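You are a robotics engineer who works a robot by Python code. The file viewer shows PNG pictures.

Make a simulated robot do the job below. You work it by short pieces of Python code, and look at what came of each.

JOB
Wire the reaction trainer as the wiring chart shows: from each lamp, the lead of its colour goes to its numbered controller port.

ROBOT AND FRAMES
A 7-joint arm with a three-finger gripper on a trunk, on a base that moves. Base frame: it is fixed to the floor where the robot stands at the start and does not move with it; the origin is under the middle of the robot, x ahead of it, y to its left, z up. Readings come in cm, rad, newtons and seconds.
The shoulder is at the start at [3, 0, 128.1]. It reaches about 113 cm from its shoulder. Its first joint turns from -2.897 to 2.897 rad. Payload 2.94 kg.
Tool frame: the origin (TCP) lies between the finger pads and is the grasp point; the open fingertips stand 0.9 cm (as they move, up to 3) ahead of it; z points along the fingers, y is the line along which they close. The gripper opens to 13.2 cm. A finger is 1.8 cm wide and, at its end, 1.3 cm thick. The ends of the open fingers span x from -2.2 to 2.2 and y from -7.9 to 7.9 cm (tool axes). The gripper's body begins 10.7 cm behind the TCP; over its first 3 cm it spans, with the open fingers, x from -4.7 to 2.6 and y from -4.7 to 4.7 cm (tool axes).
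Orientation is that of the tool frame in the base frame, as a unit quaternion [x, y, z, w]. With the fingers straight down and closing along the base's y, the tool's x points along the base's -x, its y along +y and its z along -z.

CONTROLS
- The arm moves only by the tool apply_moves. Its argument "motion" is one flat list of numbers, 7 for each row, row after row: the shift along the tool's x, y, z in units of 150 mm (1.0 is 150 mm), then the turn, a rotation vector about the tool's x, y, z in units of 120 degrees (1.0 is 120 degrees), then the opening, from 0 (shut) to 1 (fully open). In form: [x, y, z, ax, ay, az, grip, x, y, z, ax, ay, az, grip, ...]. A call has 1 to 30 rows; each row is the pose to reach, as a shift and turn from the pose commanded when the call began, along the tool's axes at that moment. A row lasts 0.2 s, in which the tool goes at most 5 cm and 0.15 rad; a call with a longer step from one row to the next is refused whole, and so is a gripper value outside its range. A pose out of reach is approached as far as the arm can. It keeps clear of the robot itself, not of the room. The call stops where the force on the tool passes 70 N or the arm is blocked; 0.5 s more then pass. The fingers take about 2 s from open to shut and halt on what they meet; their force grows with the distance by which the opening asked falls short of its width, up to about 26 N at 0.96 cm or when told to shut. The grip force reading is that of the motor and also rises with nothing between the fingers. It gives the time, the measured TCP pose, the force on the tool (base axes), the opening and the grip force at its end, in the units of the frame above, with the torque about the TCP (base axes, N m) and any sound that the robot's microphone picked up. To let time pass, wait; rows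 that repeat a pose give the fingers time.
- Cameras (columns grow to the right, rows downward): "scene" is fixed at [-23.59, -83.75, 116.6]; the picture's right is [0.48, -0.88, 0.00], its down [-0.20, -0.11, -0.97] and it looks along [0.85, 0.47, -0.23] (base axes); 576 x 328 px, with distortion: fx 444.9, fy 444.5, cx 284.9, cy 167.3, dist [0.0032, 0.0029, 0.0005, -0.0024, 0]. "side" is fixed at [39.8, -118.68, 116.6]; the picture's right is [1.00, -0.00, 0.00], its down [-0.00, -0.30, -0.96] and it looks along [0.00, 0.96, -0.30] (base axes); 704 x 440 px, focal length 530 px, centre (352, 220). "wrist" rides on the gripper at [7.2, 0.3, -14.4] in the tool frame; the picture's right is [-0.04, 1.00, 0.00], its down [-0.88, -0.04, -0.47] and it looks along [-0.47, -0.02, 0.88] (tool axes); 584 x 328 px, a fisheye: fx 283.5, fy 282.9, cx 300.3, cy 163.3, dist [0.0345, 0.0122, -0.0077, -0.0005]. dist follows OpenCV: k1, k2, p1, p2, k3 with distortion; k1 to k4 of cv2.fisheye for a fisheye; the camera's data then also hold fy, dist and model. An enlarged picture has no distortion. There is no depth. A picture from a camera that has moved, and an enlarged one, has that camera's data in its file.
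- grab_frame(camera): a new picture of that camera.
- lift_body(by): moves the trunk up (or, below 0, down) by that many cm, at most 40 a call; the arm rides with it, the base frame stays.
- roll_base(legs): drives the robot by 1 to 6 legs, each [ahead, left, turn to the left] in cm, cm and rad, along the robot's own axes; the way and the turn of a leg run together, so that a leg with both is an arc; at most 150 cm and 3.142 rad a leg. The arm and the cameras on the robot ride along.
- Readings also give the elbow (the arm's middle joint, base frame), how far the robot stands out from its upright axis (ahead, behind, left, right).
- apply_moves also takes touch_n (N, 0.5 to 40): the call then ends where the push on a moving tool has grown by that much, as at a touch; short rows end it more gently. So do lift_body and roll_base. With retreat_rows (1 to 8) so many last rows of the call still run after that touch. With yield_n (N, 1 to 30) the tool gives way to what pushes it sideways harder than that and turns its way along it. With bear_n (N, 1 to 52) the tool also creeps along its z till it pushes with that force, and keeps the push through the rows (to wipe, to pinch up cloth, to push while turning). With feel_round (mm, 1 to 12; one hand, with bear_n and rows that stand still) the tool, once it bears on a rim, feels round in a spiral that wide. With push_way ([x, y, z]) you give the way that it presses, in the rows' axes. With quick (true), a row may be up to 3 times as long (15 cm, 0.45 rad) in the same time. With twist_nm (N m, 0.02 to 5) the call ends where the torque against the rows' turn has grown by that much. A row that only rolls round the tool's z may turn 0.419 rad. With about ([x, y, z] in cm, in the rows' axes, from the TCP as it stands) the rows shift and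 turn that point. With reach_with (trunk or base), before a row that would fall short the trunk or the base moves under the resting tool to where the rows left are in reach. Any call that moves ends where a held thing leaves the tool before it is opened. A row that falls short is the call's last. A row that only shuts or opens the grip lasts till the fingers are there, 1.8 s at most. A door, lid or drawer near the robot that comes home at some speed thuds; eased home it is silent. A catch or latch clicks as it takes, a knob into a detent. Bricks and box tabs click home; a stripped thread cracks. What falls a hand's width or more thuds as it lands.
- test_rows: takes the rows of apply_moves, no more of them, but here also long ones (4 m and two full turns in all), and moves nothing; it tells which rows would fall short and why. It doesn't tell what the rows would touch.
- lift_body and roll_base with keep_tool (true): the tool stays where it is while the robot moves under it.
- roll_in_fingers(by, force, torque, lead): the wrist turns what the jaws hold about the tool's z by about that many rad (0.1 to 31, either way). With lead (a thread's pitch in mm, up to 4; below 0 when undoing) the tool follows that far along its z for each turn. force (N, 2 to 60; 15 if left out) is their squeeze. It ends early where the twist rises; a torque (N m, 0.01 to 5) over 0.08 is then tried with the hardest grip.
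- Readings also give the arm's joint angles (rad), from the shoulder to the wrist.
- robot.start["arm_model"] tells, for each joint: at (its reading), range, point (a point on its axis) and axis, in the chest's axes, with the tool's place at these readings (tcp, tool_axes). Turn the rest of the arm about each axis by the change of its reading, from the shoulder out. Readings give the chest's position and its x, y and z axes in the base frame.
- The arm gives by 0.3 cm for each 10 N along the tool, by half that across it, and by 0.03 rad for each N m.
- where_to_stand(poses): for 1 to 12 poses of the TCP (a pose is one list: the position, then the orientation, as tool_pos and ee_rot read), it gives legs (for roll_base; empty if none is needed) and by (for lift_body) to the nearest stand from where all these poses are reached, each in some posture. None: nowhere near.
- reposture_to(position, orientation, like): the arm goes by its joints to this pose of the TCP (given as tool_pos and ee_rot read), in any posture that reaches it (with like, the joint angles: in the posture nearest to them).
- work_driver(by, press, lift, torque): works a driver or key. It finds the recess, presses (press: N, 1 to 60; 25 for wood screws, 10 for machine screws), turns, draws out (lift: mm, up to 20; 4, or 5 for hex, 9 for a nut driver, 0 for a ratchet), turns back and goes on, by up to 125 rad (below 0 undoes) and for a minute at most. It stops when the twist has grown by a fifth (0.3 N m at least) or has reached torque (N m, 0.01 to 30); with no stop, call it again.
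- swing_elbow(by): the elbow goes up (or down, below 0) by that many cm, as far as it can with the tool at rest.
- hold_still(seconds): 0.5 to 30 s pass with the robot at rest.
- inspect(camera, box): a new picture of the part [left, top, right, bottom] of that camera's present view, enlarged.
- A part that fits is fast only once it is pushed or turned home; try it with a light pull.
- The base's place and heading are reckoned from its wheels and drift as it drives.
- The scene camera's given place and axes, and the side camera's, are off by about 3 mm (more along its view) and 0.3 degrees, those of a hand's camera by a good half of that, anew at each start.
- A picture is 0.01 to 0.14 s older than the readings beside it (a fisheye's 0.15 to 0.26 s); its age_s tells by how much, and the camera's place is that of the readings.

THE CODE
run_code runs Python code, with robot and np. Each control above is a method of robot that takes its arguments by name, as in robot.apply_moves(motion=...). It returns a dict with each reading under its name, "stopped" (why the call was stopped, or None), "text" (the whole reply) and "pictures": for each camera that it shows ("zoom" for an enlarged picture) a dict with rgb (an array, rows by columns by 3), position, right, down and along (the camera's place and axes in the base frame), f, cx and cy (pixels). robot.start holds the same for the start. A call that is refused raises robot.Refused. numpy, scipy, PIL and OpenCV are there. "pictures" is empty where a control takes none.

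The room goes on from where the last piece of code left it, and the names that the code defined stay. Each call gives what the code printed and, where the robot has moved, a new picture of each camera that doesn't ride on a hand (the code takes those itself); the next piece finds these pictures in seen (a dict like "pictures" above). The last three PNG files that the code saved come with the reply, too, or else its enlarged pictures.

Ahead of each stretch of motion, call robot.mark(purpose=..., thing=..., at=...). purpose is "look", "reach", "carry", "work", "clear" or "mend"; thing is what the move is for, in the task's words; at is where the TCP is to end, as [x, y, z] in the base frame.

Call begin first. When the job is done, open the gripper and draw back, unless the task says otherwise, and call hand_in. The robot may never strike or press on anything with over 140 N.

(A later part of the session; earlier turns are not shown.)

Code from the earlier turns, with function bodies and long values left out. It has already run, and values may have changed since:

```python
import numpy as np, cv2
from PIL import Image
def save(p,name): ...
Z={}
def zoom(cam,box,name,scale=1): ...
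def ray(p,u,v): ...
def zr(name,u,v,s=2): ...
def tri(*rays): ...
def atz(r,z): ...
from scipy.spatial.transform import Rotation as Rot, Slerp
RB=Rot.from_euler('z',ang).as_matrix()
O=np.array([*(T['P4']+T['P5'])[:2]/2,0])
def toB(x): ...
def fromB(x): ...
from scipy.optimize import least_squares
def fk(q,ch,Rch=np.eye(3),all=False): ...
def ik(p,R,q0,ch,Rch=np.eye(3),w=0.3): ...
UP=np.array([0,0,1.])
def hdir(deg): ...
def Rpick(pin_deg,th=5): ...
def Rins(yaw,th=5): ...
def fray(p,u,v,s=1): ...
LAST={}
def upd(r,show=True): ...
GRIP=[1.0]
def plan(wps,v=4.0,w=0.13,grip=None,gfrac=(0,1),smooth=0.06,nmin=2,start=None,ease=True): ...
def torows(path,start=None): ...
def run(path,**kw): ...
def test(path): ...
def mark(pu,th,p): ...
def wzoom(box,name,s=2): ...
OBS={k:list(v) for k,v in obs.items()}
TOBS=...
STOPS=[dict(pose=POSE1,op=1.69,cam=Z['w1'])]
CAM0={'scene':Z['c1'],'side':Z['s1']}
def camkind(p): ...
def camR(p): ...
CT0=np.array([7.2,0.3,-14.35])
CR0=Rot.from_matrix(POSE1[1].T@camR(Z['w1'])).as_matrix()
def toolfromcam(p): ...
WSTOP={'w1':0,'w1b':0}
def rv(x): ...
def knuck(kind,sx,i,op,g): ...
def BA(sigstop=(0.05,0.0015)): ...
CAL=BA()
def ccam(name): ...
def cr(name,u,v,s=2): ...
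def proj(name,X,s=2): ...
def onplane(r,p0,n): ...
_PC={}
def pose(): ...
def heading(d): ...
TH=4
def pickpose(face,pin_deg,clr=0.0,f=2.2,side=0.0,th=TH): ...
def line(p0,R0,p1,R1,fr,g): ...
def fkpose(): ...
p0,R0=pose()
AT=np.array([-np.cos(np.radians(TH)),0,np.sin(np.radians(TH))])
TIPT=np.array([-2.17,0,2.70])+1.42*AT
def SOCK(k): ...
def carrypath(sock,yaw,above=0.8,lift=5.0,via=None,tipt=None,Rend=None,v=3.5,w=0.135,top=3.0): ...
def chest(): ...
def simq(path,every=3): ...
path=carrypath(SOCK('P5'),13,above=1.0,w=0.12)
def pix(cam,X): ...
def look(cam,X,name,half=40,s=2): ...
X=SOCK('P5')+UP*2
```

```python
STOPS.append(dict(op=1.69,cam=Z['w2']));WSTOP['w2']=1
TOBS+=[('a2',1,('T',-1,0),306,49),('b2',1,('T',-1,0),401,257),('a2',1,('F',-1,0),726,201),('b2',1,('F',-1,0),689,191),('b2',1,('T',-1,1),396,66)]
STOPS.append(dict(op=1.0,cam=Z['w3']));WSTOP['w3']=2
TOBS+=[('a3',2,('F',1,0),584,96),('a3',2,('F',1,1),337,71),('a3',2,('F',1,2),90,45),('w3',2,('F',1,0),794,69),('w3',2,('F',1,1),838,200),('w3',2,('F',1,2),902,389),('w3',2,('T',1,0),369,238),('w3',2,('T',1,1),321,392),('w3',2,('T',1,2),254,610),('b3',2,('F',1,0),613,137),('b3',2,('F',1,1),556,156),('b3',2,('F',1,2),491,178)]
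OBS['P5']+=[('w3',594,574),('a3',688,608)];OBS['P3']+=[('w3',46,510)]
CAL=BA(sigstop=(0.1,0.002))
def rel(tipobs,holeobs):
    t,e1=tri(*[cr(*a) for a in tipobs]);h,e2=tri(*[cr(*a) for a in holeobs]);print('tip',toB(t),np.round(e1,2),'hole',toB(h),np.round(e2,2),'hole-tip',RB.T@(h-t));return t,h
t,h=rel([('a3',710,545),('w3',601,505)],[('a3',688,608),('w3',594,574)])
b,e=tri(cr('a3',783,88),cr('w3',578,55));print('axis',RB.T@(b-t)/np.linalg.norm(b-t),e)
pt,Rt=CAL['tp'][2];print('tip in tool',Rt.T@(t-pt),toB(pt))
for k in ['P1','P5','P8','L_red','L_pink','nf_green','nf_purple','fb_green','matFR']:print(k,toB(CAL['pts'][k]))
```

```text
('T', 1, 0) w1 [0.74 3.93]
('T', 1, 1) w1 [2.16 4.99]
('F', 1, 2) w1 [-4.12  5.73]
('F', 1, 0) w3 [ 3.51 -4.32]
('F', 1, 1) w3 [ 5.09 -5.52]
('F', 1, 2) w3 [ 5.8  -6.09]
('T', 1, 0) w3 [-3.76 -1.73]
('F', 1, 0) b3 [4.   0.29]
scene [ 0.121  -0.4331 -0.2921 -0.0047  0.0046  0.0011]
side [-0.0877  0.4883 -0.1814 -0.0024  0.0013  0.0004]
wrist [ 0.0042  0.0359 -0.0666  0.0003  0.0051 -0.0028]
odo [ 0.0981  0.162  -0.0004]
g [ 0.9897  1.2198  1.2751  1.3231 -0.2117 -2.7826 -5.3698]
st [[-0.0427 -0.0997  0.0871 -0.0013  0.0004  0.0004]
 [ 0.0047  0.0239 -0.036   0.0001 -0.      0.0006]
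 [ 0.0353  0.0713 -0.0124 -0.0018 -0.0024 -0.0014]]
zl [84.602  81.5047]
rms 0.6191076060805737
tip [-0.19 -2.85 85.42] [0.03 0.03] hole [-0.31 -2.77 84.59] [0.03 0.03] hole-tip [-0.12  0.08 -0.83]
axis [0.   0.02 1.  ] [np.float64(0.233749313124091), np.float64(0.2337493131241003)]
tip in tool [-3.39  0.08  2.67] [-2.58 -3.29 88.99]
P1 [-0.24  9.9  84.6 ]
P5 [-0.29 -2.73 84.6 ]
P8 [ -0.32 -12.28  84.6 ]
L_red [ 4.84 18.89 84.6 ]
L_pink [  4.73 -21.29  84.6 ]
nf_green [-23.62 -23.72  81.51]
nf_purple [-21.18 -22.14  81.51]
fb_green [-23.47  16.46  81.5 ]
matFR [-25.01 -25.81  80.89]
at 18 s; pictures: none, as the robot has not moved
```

```python
for s_,rd in zip(STOPS,[(-23.68,-20.75,86.76),(-23.87,-21.28,83.9),(-2.36,-3.18,89.02)]):s_['read']=fromB(rd)
def BA(sigstop=(0.08,0.002)):
    names=list(OBS);ns=len(STOPS);n0=34
    X0=np.array([tri(*[zr(*a) for a in OBS[k]])[0] for k in names])
    def unpack(x):
        return dict(scene=x[0:6],side=x[6:12],wrist=x[12:18],odo=x[18:21],g=x[21:28],g2=np.r_[x[21],x[28:34]],st=x[n0:n0+6*ns].reshape(ns,6),zl=x[n0+6*ns:n0+2+6*ns],X=x[n0+2+6*ns:].reshape(-1,3))
    TC=[toolfromcam(s['cam']) for s in STOPS]
    def tp(P,i):
        p,R=TC[i];return p+P['st'][i,:3],rv(P['st'][i,3:])@R
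    RC={k:camR(c) for k,c in CAM0.items()};KIND={}
    def f(x,verbose=False):
        P=unpack(x);res=[];TP=[tp(P,i) for i in range(ns)];Ro=rv([0,0,P['odo'][2]])
        C={k:(Ro@(CAM0[k]['position']+P[k][:3])+np.r_[P['odo'][:2],0],Ro@RC[k]@rv(P[k][3:])) for k in CAM0}
        Rw=CR0@rv(P['wrist'][3:])
        for i,(pt,Rt) in enumerate(TP):C[i]=(pt+Rt@(CT0+P['wrist'][:3]),Rt@Rw)
        if verbose:P['C']=C;BA.P=P;P['tp']=TP
        def pr(name,X,u,v,lab):
            if name not in KIND:KIND[name]=WSTOP[name] if name in WSTOP else camkind(Z[name])
            o,R=C[KIND[name]];q=R.T@(X-o);p=Z[name];e=np.array([(p['f']*q[0]/q[2]+p['cx']+.5)*2-.5-u,(p['f']*q[1]/q[2]+p['cy']+.5)*2-.5-v])
            if verbose and np.abs(e).max()>3.5:print(lab,name,e)
            return e/2
        for k,X in zip(names,P['X']):
            for a in OBS[k]:res+=list(pr(a[0],X,a[1],a[2],k))
            if k[0] in 'LP':res.append((X[2]-P['zl'][0])/0.01)
            if k[:2] in('nt','nf','nb','fb','ft'):res.append((X[2]-P['zl'][1])/0.02)
        for nm,i,ft,u,v in TOBS:
            pt,Rt=TP[i];op=STOPS[i]['op'];res+=list(pr(nm,pt+Rt@knuck(*ft,op,P['g'] if op>1.2 else P['g2']),u,v,ft))
        for k in('scene','side'):res+=list(P[k][:3]/0.35)+list(P[k][3:]/0.005)
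        res+=list(P['wrist'][:3]/0.2)+list(P['wrist'][3:]/0.003)+list(P['odo']/[.6,.6,.01])+list((P['st']/np.repeat(sigstop,3)).ravel())
        for i in range(ns):res+=list((TP[i][0]-STOPS[i]['read'])/0.08)
        res+=list((P['g']-P['g2'])/0.1)
        return np.array(res)
    x0=np.r_[np.zeros(21),[1.0,1.2,1.3,1.4,0,-2.6,-5.2],[1.2,1.3,1.4,0,-2.6,-5.2],np.zeros(6*ns),[84.6,81.6],X0.ravel()]
    s=least_squares(f,x0,x_scale='jac');f(s.x,True);P=BA.P
    with np.printoptions(precision=4):
        for k in('scene','side','wrist','odo','g','g2','st','zl'):print(k,P[k])
    P['pts']=dict(zip(names,P['X']));P['cams']={k:P['C'][k] for k in CAM0};print('rms',np.sqrt(np.mean(s.fun**2)))
    return P
CAL=BA()
t,h=rel([('a3',710,545),('w3',601,505)],[('a3',688,608),('w3',594,574)])
pt,Rt=CAL['tp'][2];print('tip in tool',Rt.T@(t-pt),toB(pt))
for k in ['P1','P5','P8','L_red','L_pink','nf_green','nf_purple','fb_green','matFR']:print(k,toB(CAL['pts'][k]))
```

```text
scene [-0.0126 -0.333  -0.2414 -0.0047  0.0054  0.0002]
side [ 0.0321  0.3938 -0.0293 -0.0032  0.0001  0.0005]
wrist [ 0.0403  0.0632 -0.1432 -0.0006  0.0035 -0.0042]
odo [ 0.0576  0.1786 -0.0009]
g [ 0.9918  1.2415  1.3006  1.3663 -0.2008 -2.7828 -5.3543]
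g2 [ 0.9918  1.1872  1.2498  1.3042 -0.2983 -2.871  -5.4589]
st [[-0.0497 -0.0163  0.091  -0.0013 -0.0002 -0.0004]
 [-0.0142  0.0944 -0.0348  0.0002 -0.      0.0003]
 [ 0.1557  0.1036 -0.0107 -0.0018 -0.0016 -0.0014]]
zl [84.6051 81.4898]
rms 0.4239815373383277
tip [-0.19 -2.84 85.42] [0.06 0.06] hole [-0.31 -2.76 84.59] [0.06 0.06] hole-tip [-0.12  0.08 -0.83]
tip in tool [-3.39  0.12  2.57] [-2.47 -3.22 88.99]
P1 [-0.23  9.97 84.61]
P5 [-0.26 -2.67 84.6 ]
P8 [ -0.29 -12.22  84.6 ]
L_red [ 4.85 18.95 84.6 ]
L_pink [  4.78 -21.25  84.61]
nf_green [-23.67 -23.67  81.49]
nf_purple [-21.21 -22.09  81.49]
fb_green [-23.52  16.54  81.49]
matFR [-25.07 -25.78  80.88]
at 18 s; pictures: none, as the robot has not moved
```

```python
p0,R0=pose();d=h-t;lat=np.r_[d[:2],0]
path=[(p0+lat*min(1,dz/0.4)-UP*dz,R0,0.0) for dz in (.2,.4,.55,.7,.85,1.0,1.15,1.3,1.45,1.6,1.75,1.9,2.05,2.15)]
mark('work','green plug into port 5',path[-1][0])
run(path,touch_n=8)
print('went',RB.T@(pose()[0]-p0))
look('side',X,'a',58);look('wrist',SOCK('P5')+UP,'w',50,1.6);
```

```text
t 20.8 stop stopped in row 13: the force on the tool changed by as much as was asked; the commanded pose now lies on the row's line, as far along as the tool got tcpB [-2.67 -3.01 87.38] F_B [-0.41 -0.05  1.3 ] M [-0.04  0.   -0.01] open 1.0 gf 26.0 q [0.61 0.33 1.48 1.21 2.66 1.39 0.05]
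  >> joints allow a turn about the tool's z of: [2.967, -2.967]
  >> stopped in row 13: the force on the tool changed by as much as was asked; the commanded pose now lies on the row's line, as far along as the tool got
went [-0.02  0.28 -1.56]
at 21 s; pictures: scene, side, a.png, w.png
```

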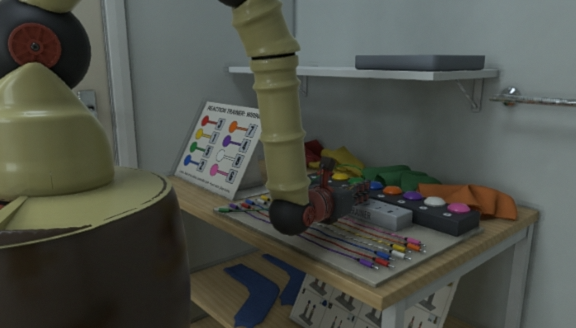

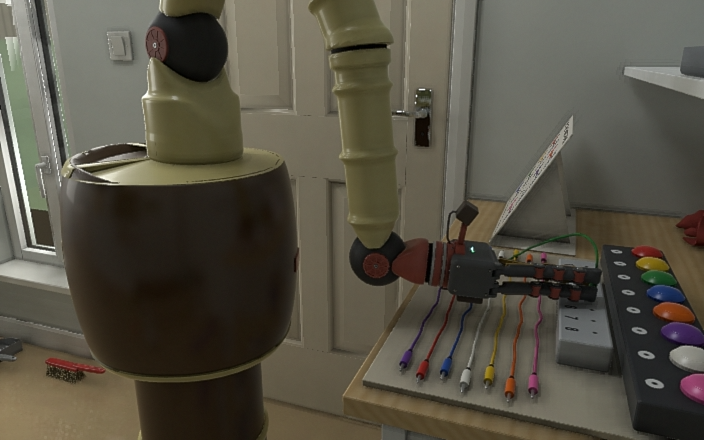

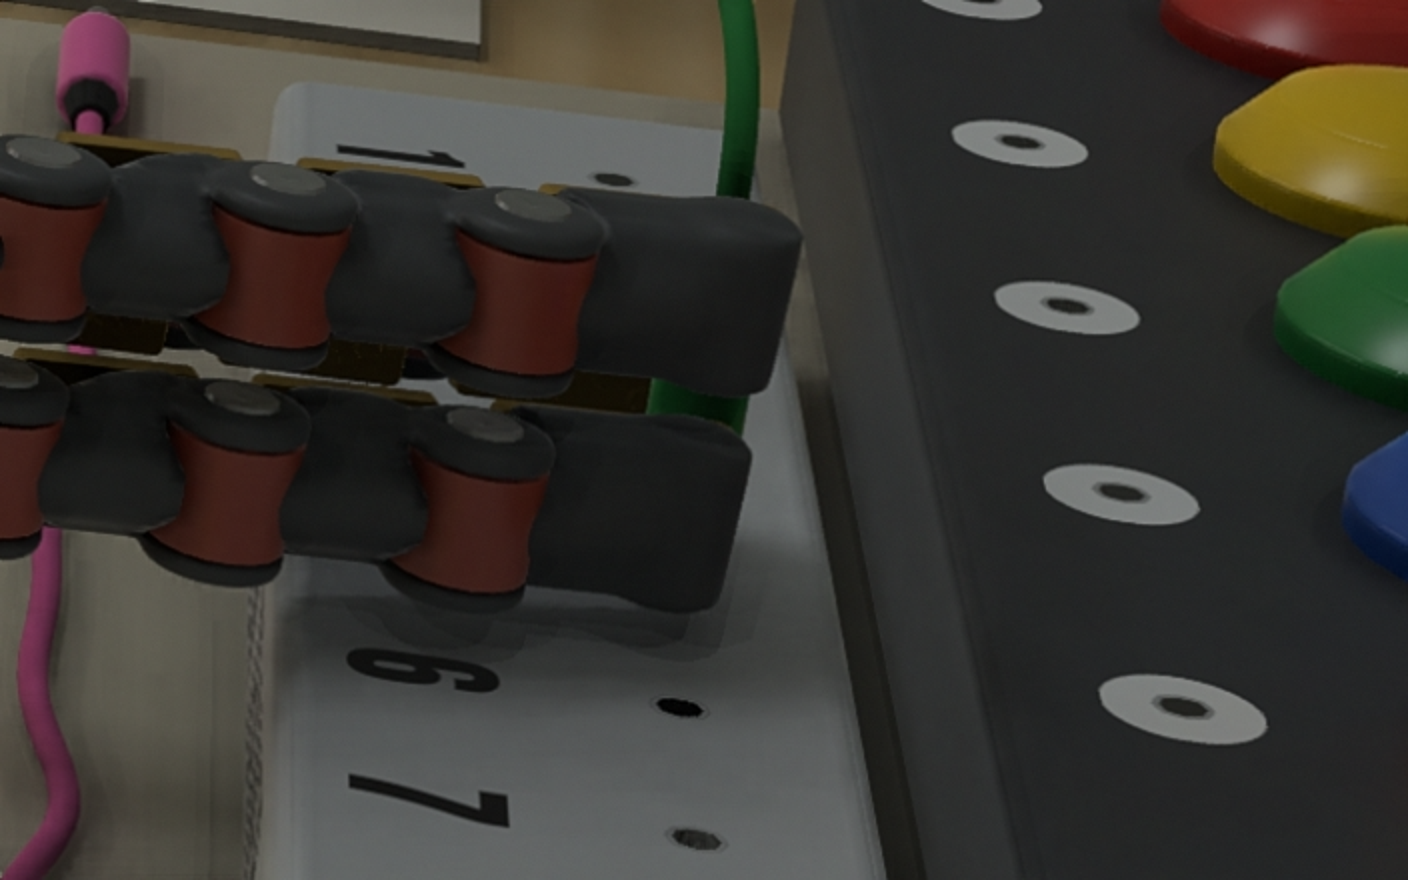

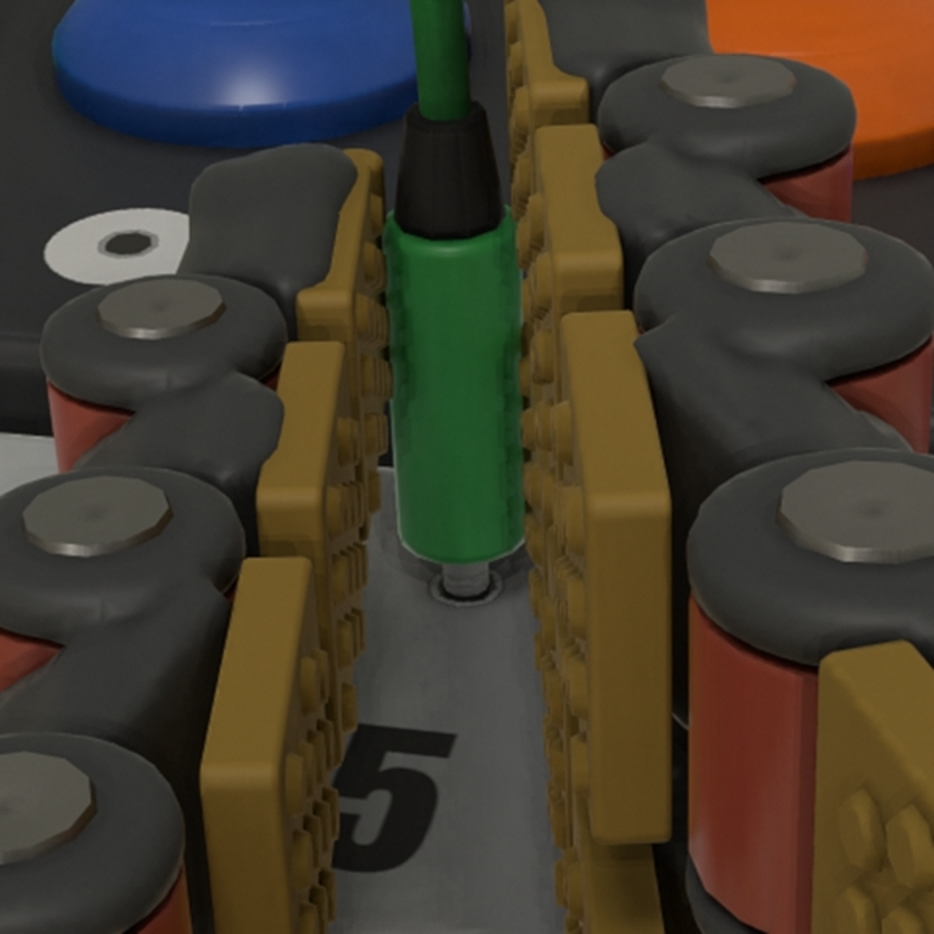

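```python
p0,R0=pose()
path=[(p0-UP*dz,R0,0.0) for dz in (.15,.3,.42,.54,.64,.74,.82,.9,.9,.9)]
mark('work','press green plug home in port 5',path[-1][0])
run(path,touch_n=28)
print('went',RB.T@(pose()[0]-p0))
look('side',X,'a',58);look('wrist',SOCK('P5')+UP,'w',50,1.6);
```

```text
t 23.0 stop None tcpB [-2.63 -2.99 86.85] F_B [-4.44 -0.71  8.5 ] M [ 0.04 -0.17  0.  ] open 1.0 gf 26.1 q [0.61 0.36 1.48 1.19 2.66 1.4  0.05]
  >> mean force: [-3.99, 0.94, 9.75]
  >> joints allow a turn about the tool's z of: [2.967, -2.967]
  >> heard: snap
went [-0.11  0.06 -0.63]
at 23 s; pictures: scene, side, a.png, w.png
```

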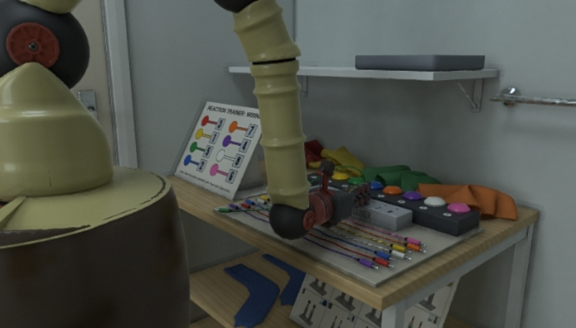

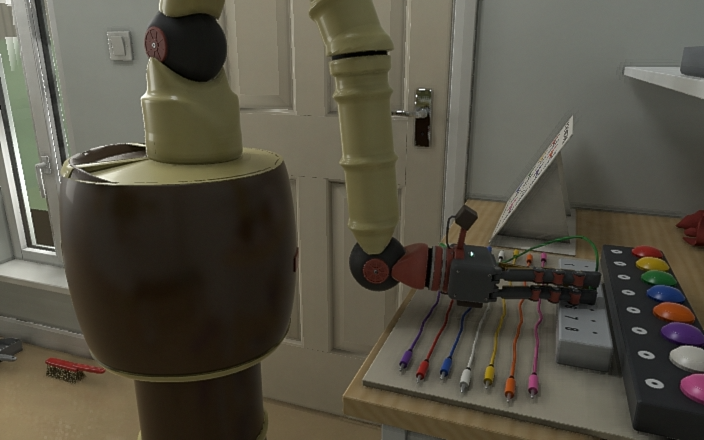

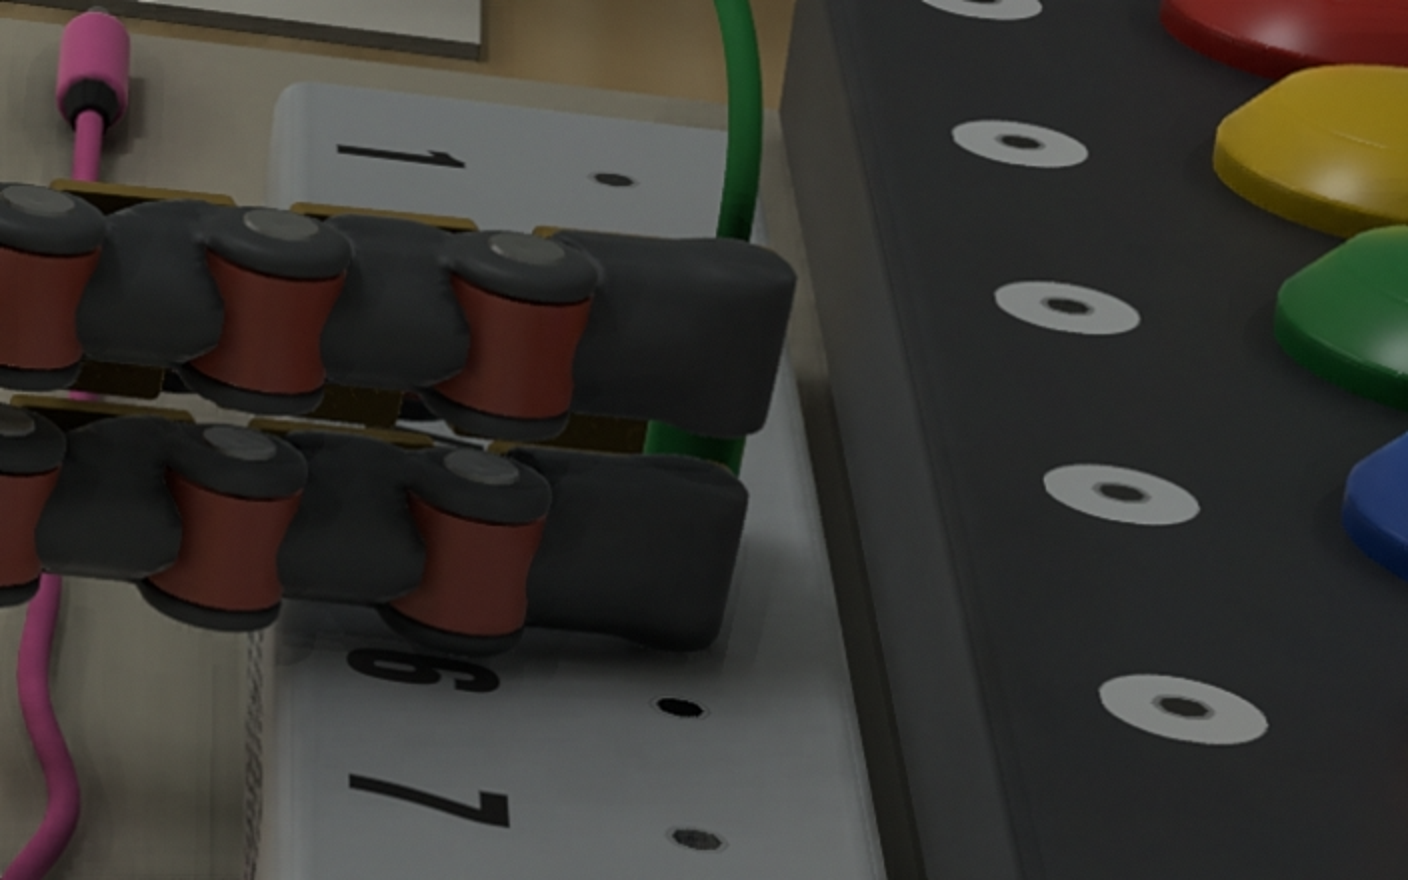

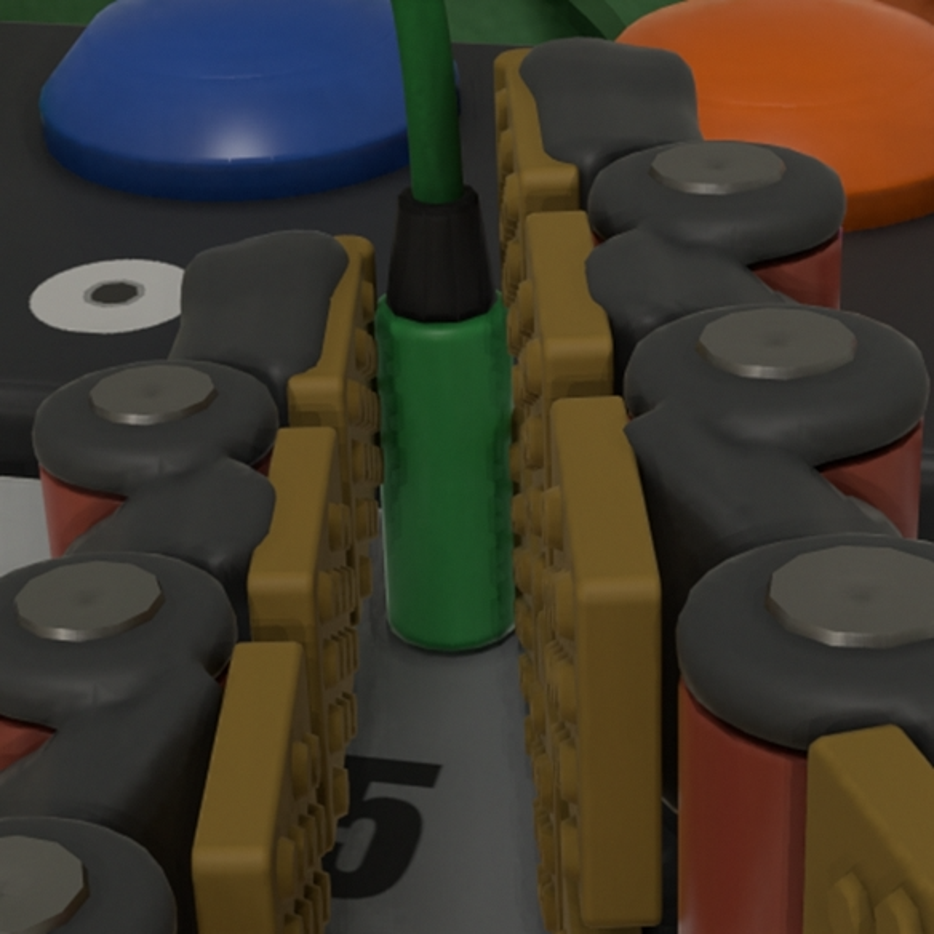

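```python
p0,R0=pose()
path=[(p0+UP*dz,R0,0.0) for dz in (.2,.35,.45,.45,.45)]
mark('work','light pull on green plug',path[-1][0])
run(path)
look('wrist',SOCK('P5')+UP,'w',50,1.2);zoom('scene',[205,170,330,240],'b',2)
```

```text
t 24.1 stop None tcpB [-2.6  -2.98 86.87] F_B [-0.7  -1.55  0.5 ] M [-0.04 -0.06  0.  ] open 1.0 gf 26.2 q [0.61 0.35 1.48 1.2  2.66 1.4  0.05]
  >> mean force: [-1.16, -0.11, 1.04]
  >> joints allow a turn about the tool's z of: [2.967, -2.967]
b (326, 576, 3) 2051.7 367.7 -10.9
at 24 s; pictures: scene, side, w.png, b.png
```

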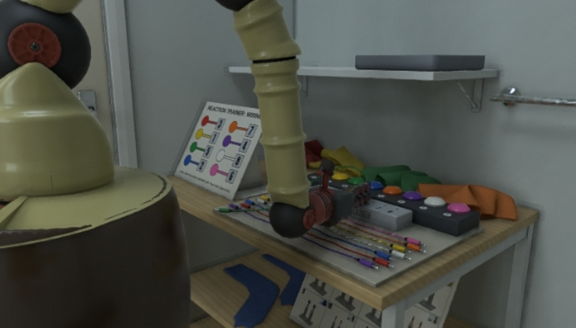

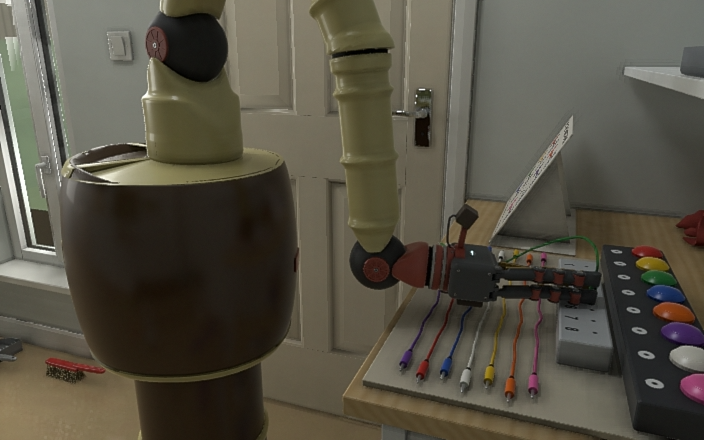

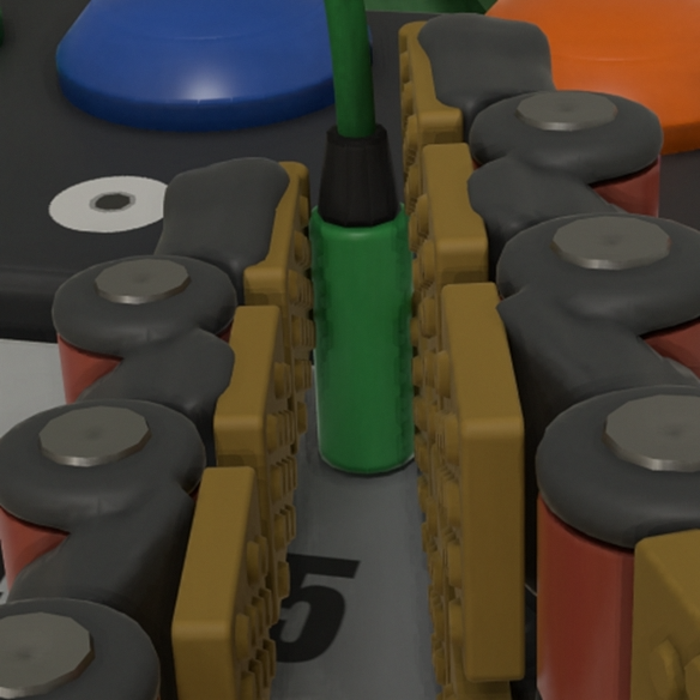

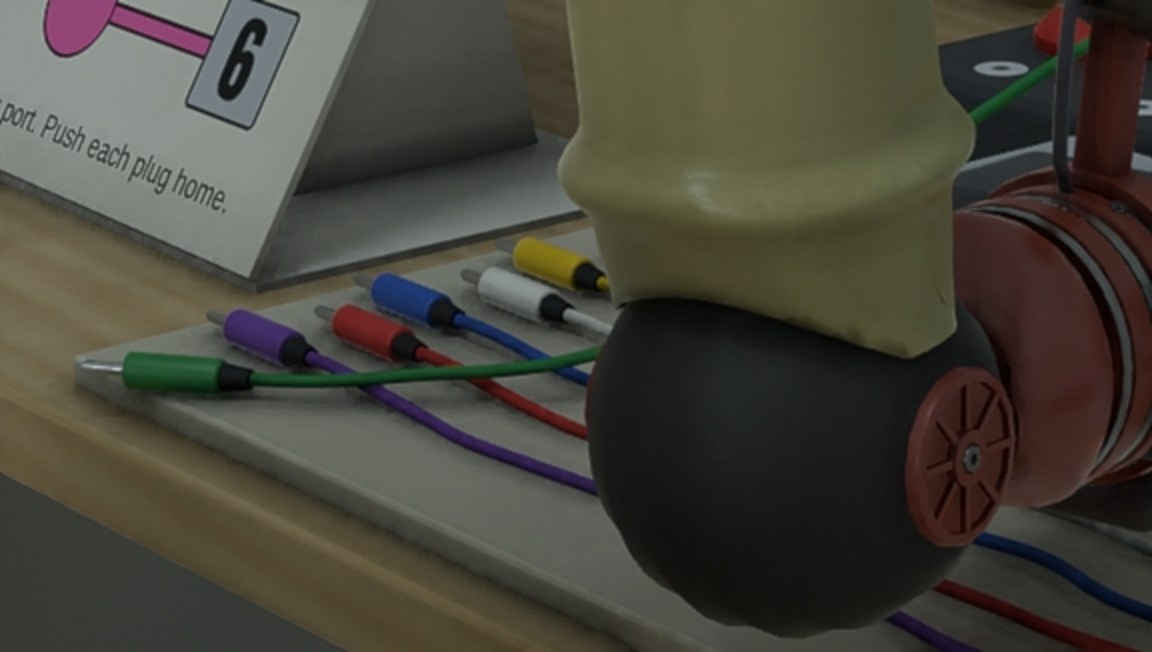

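```python
p0,R0=pose()
path=[(p0+UP*dz,R0,0.0) for dz in (.17,.17,.17)]
mark('work','light pull on green plug',path[-1][0])
run(path)
look('wrist',SOCK('P5')+UP,'w',40,1.0);zoom('scene',[200,185,270,225],'b',2)
```

```text
t 24.8 stop None tcpB [-2.59 -2.97 86.88] F_B [ 1.34 -0.99 -6.7 ] M [-0.08  0.08 -0.02] open 1.0 gf 26.2 q [0.61 0.34 1.48 1.21 2.66 1.39 0.05]
  >> mean force: [-0.54, -1.21, -4.45]
  >> joints allow a turn about the tool's z of: [2.967, -2.967]
b (326, 576, 3) 3627.0 694.1 -144.1
at 25 s; pictures: scene, side, w.png, b.png
```

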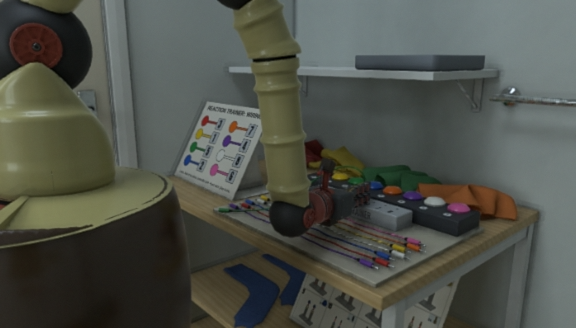

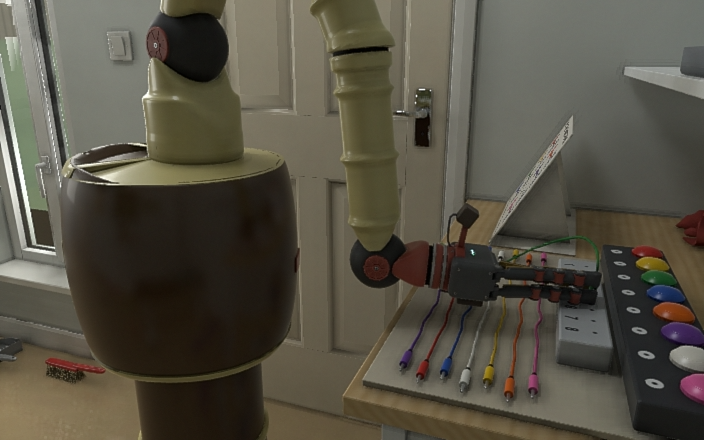

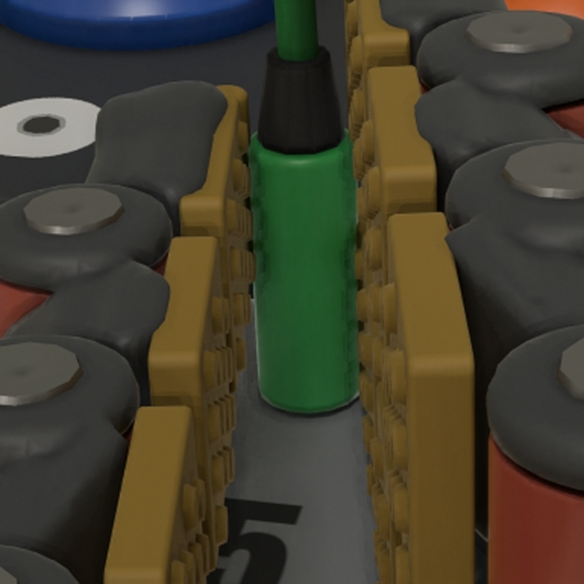

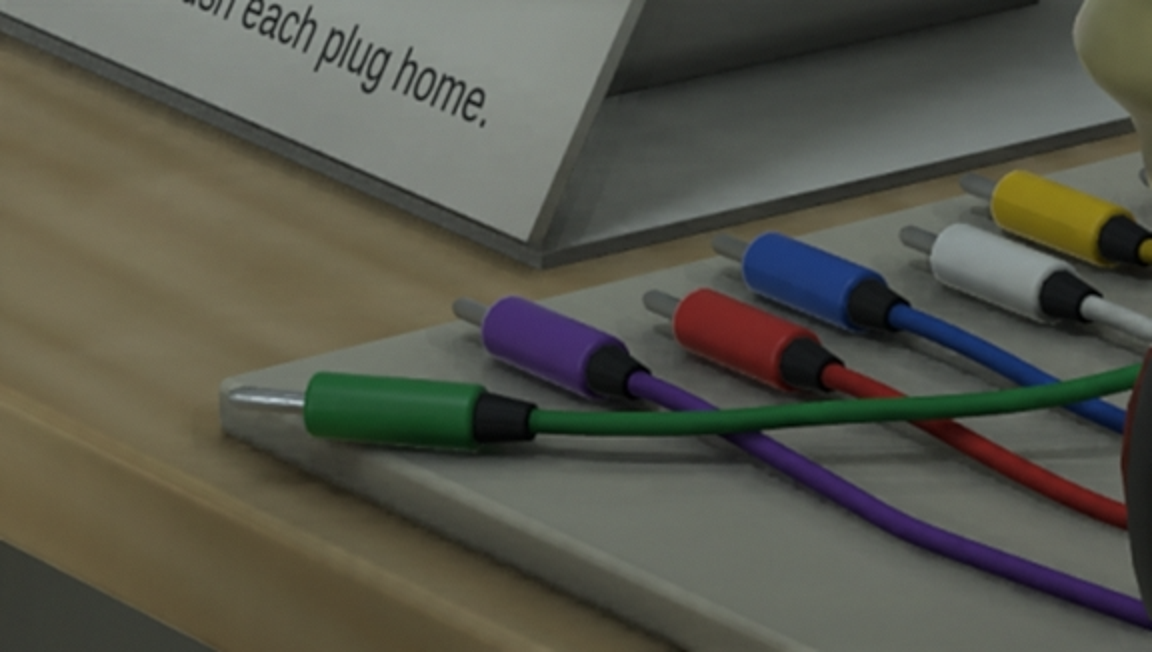

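```python
ZAX=CAL['zl'][1];ZMAT=ZAX-0.5
tp_=atz(cr('b',236,399),ZAX);bt=atz(cr('b',533,420),ZAX);fc=atz(cr('b',310,403),ZAX);print(toB(tp_),toB(fc),toB(bt),np.linalg.norm(tp_-bt),heading(tp_-bt))
FT=np.array([0,0,2.8])
def bez(ctrl,s):
    c=[np.array(x,float) for x in ctrl]
    while len(c)>1:c=[a*(1-s)+b*s for a,b in zip(c[:-1],c[1:])]
    return c[0]
def qfor(p,R,seed):
    ch,Rc=chest();q,e=ik(p,R,np.array(seed,float),ch,Rc);assert e<0.1,(q,e);return q
def qpick(p,R):
    ch,_=chest();arm=heading(p-ch);d=(heading(-R[:,0])-arm+180)%360-180
    return qfor(p,R,[np.radians(20.6-arm),.3,.8,1.7,0,.4,-np.radians(d)])
def jointR(q1,R1):
    """orientation along the joint-space line from the present joints to q1, pinned to the exact end orientations"""
    q0=np.array(LAST['joint angles']);ch,Rc=chest();R0=pose()[1]
    e0=Rot.from_matrix(R0@fk(q0,ch,Rc)[1].T).as_rotvec();e1=Rot.from_matrix(R1@fk(q1,ch,Rc)[1].T).as_rotvec()
    return lambda a: rv(e0*(1-a)+e1*a)@fk(q0+(q1-q0)*a,ch,Rc)[1]
def curve(ctrl,Rf,pt,a0=0.1,a1=0.92,n=60):
    wps=[]
    for s in np.linspace(0,1,n+1)[1:]:
        a=np.clip((s-a0)/(a1-a0),0,1);a=0.5*a+0.5*(3*a*a-2*a**3);R=Rf(a);wps.append((bez(ctrl,s)-R@pt,R))
    return wps
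HANDPTS=np.array([[x,y,z] for x in(-2.3,2.3) for y in(-2.3,2.3) for z in(2.9,0,-5)]+[[x,y,z] for x in(-2.7,2.7) for y in(-4.8,4.8) for z in(-10.7,-17.5)]+[[-4.8,y,z] for y in(-2.3,2.3) for z in(-11.5,-16.5)]+[[x,y,z] for x in(6,10.5) for y in(-1.8,2.2) for z in(-13,-17.5)])
def clear(path):
    lo=99;chart=99;shelf=99
    for p,R,g in path:
        X=(np.r_[HANDPTS@R.T+p]-O)@RB;W=toB(p-26.7*R[:,2]);X=np.r_[X,[W+d*5 for d in np.r_[np.eye(3),-np.eye(3)]]]
        fl=np.where((X[:,0]>-4.6)&(np.abs(X[:,1]+1.2)<np.where(X[:,0]>2.3,24.5,14.3)),np.where(X[:,0]>7,85.9,84.6),81.0)
        lo=min(lo,(X[:,2]-fl).min())
        m=(X[:,0]>-18.5+(X[:,2]-81)*0.55)&(X[:,0]<0.5)&(X[:,2]<105)
        if m.any():chart=min(chart,(26.5-X[m,1]).min())
        m=X[:,0]>5
        if m.any():shelf=min(shelf,(112.5-X[m,2]).min())
    print('rows',len(path),'clearance floor %.1f chart %.1f shelf %.1f'%(lo,chart,shelf))
def simq(path,every=4):
    q=np.array(LAST['joint angles']);ch,Rc=chest()
    for i,(p,R,g) in enumerate(path):
        q,e=ik(p,R,q,ch,Rc)
        if i%every==0 or i==len(path)-1:print(i,'ftip',toB(p+R@FT),q,round(e,2))
def leave_to_pick(face,pin,via,hover=2.6,op=1.7,oprel=1.7,w=0.19,back=5,th=None):
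    p0,R0=pose();pg,Rg=pickpose(face,pin,th=TH if th is None else th);ph=pg+UP*hover;q1=qpick(ph,Rg)
    f0=p0+R0@FT;f1=ph+Rg@FT;hb=-R0[:,2].copy();hb[2]=0
    pre=[(p0,R0,oprel/13.2),(p0+hb*0.5+UP*0.15,R0,oprel/13.2)]
    s0=(p0+hb*0.5+UP*0.15,R0);f0=s0[0]+R0@FT
    wps=curve([f0,f0+hb*back+UP*back*0.5]+[fromB(x) for x in via]+[f1+UP*7,f1],jointR(q1,Rg),FT)
    g=GRIP[0];GRIP[0]=oprel/13.2;path=pre+plan(wps,v=4,w=w,smooth=0.01,start=s0,grip=op/13.2,gfrac=(.3,.7));GRIP[0]=g
    return path
pin=heading(tp_-bt);face=bt+(tp_-bt)/np.linalg.norm(tp_-bt)*3.4
path=leave_to_pick(face,pin,[(-16,-6,102),(-26,10,100)])
clear(path);simq(path)
def test(path,**kw):
    r=robot.test_rows(motion=torows(path));print('test:',r['text']);return r
test(path);
```

```text
[-25.95  21.35  81.49] [-25.23  20.5   81.49] [-23.19  17.75  81.49] 4.539937577470173 127.42565132795612
rows 31 clearance floor -0.2 chart 26.4 shelf 99.0
0 ftip [ 0.21 -2.67 86.74] [0.62 0.35 1.47 1.2  2.65 1.38 0.06] 0.0
4 ftip [-5.76 -3.23 90.83] [ 0.79  0.15  1.47  1.38  2.31  1.36 -0.03] 0.0
8 ftip [-11.87  -1.38  94.75] [ 0.96  0.03  1.36  1.39  1.56  1.26 -0.19] 0.0
12 ftip [-16.25   1.77  96.4 ] [ 0.88 -0.02  1.29  1.29  1.09  1.28 -0.43] 0.0
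16 ftip [-19.56   5.55  96.49] [ 0.7  -0.09  1.28  1.23  0.77  1.27 -0.77] 0.0
20 ftip [-21.96   9.67  95.24] [ 0.48 -0.19  1.31  1.22  0.53  1.18 -1.14] 0.0
24 ftip [-23.48  13.89  92.56] [ 0.24 -0.29  1.38  1.25  0.33  1.02 -1.52] 0.0
28 ftip [-24.01  17.84  87.49] [ 0.02 -0.35  1.48  1.27  0.12  0.78 -1.9 ] 0.0
30 ftip [-23.93  18.71  83.86] [-0.01 -0.29  1.52  1.23  0.11  0.7  -1.94] 0.0
Traceback (most recent call last):
  File "code27", line 54, in <module>
    test(path);
    ~~~~^^^^^^
  File "code27", line 53, in test
    r=robot.test_rows(motion=torows(path));print('test:',r['text']);return r
Refused: motion must be a list of 7 to 210 entries
at 25 s; pictures: none, as the robot has not moved
```

```python
path=leave_to_pick(face,pin,[(-16,-6,102),(-26,10,100)],w=0.205)
clear(path);r=test(path)
if 'every row' in r['text']:
    mark('reach','green lead, left plug',path[-1][0])
    run(path,quick=True)
    look('side',face+UP*1.5,'a',50);look('scene',face+UP*1.5,'b',40);look('wrist',face,'w',60)
```

```text
rows 29 clearance floor -0.2 chart 26.8 shelf 99.0
test: would fall short: row 20 (row 20: the arm would meet the robot's body; short by 0.8 cm and 3.334 rad; another posture of the arm reaches the last pose; with reach_with the robot looks for a place from which the rows are in reach)
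at 25 s; pictures: scene, side
```

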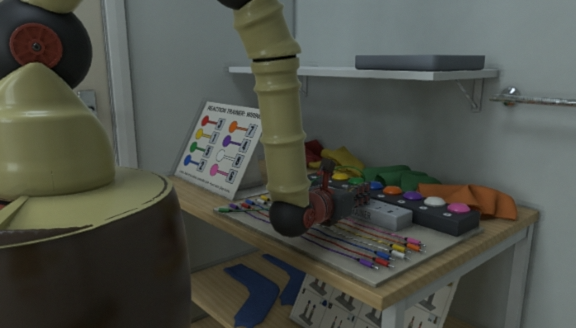

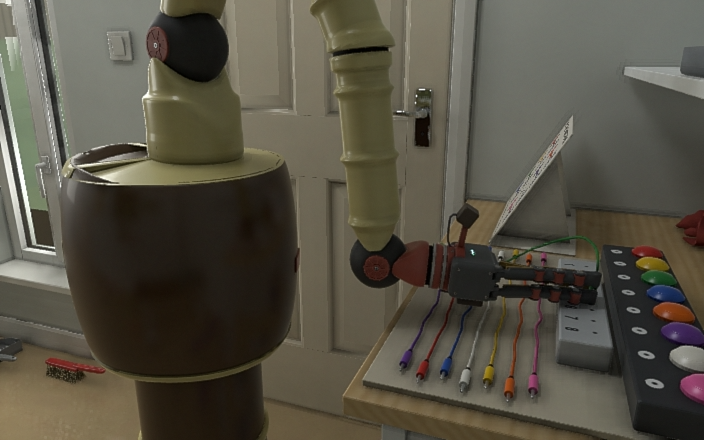

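```python
def torows(path,start=None):
    p0,R0=start if start is not None else pose();m=[];prev=np.zeros(3)
    for p,R,g in path:
        r=Rot.from_matrix(R0.T@R).as_rotvec();n=np.linalg.norm(r)
        if n>1e-6:
            alt=r*(1-2*np.pi/n)
            if np.linalg.norm(alt-prev)<np.linalg.norm(r-prev):r=alt
        prev=r;m+=[*(R0.T@(p-p0)/15),*(r/np.radians(120)),float(g)]
    return [float(x) for x in m]
m=np.array(torows(path)).reshape(-1,7);print(np.linalg.norm(np.diff(m[:,3:6],axis=0),axis=1)*2.094)
r=test(path)
if 'every row' in r['text']:
    mark('reach','green lead, left plug',path[-1][0])
    run(path,quick=True)
    look('side',face+UP*1.5,'a',50);look('scene',face+UP*1.5,'b',40);look('wrist',face,'w',60)
```

```text
[0.   0.   0.03 0.2  0.2  0.2  0.2  0.2  0.2  0.2  0.2  0.2  0.21 0.21 0.21 0.21 0.22 0.22 0.23 0.23 0.24 0.26 0.27 0.3  0.32 0.36 0.15 0.  ]
test: every row is in reach
t 33.3 stop None tcpB [-23.87  18.91  86.63] F_B [ 0.55 -1.18  0.  ] M [-0.03 -0.01 -0.02] open 1.69 gf 0.0 q [-0.02 -0.25  1.44  1.3   0.11  0.66 -1.93]
  >> joints allow a turn about the tool's z of: [4.887, -1.047]
at 33 s; pictures: scene, side, a.png, b.png, w.png
```

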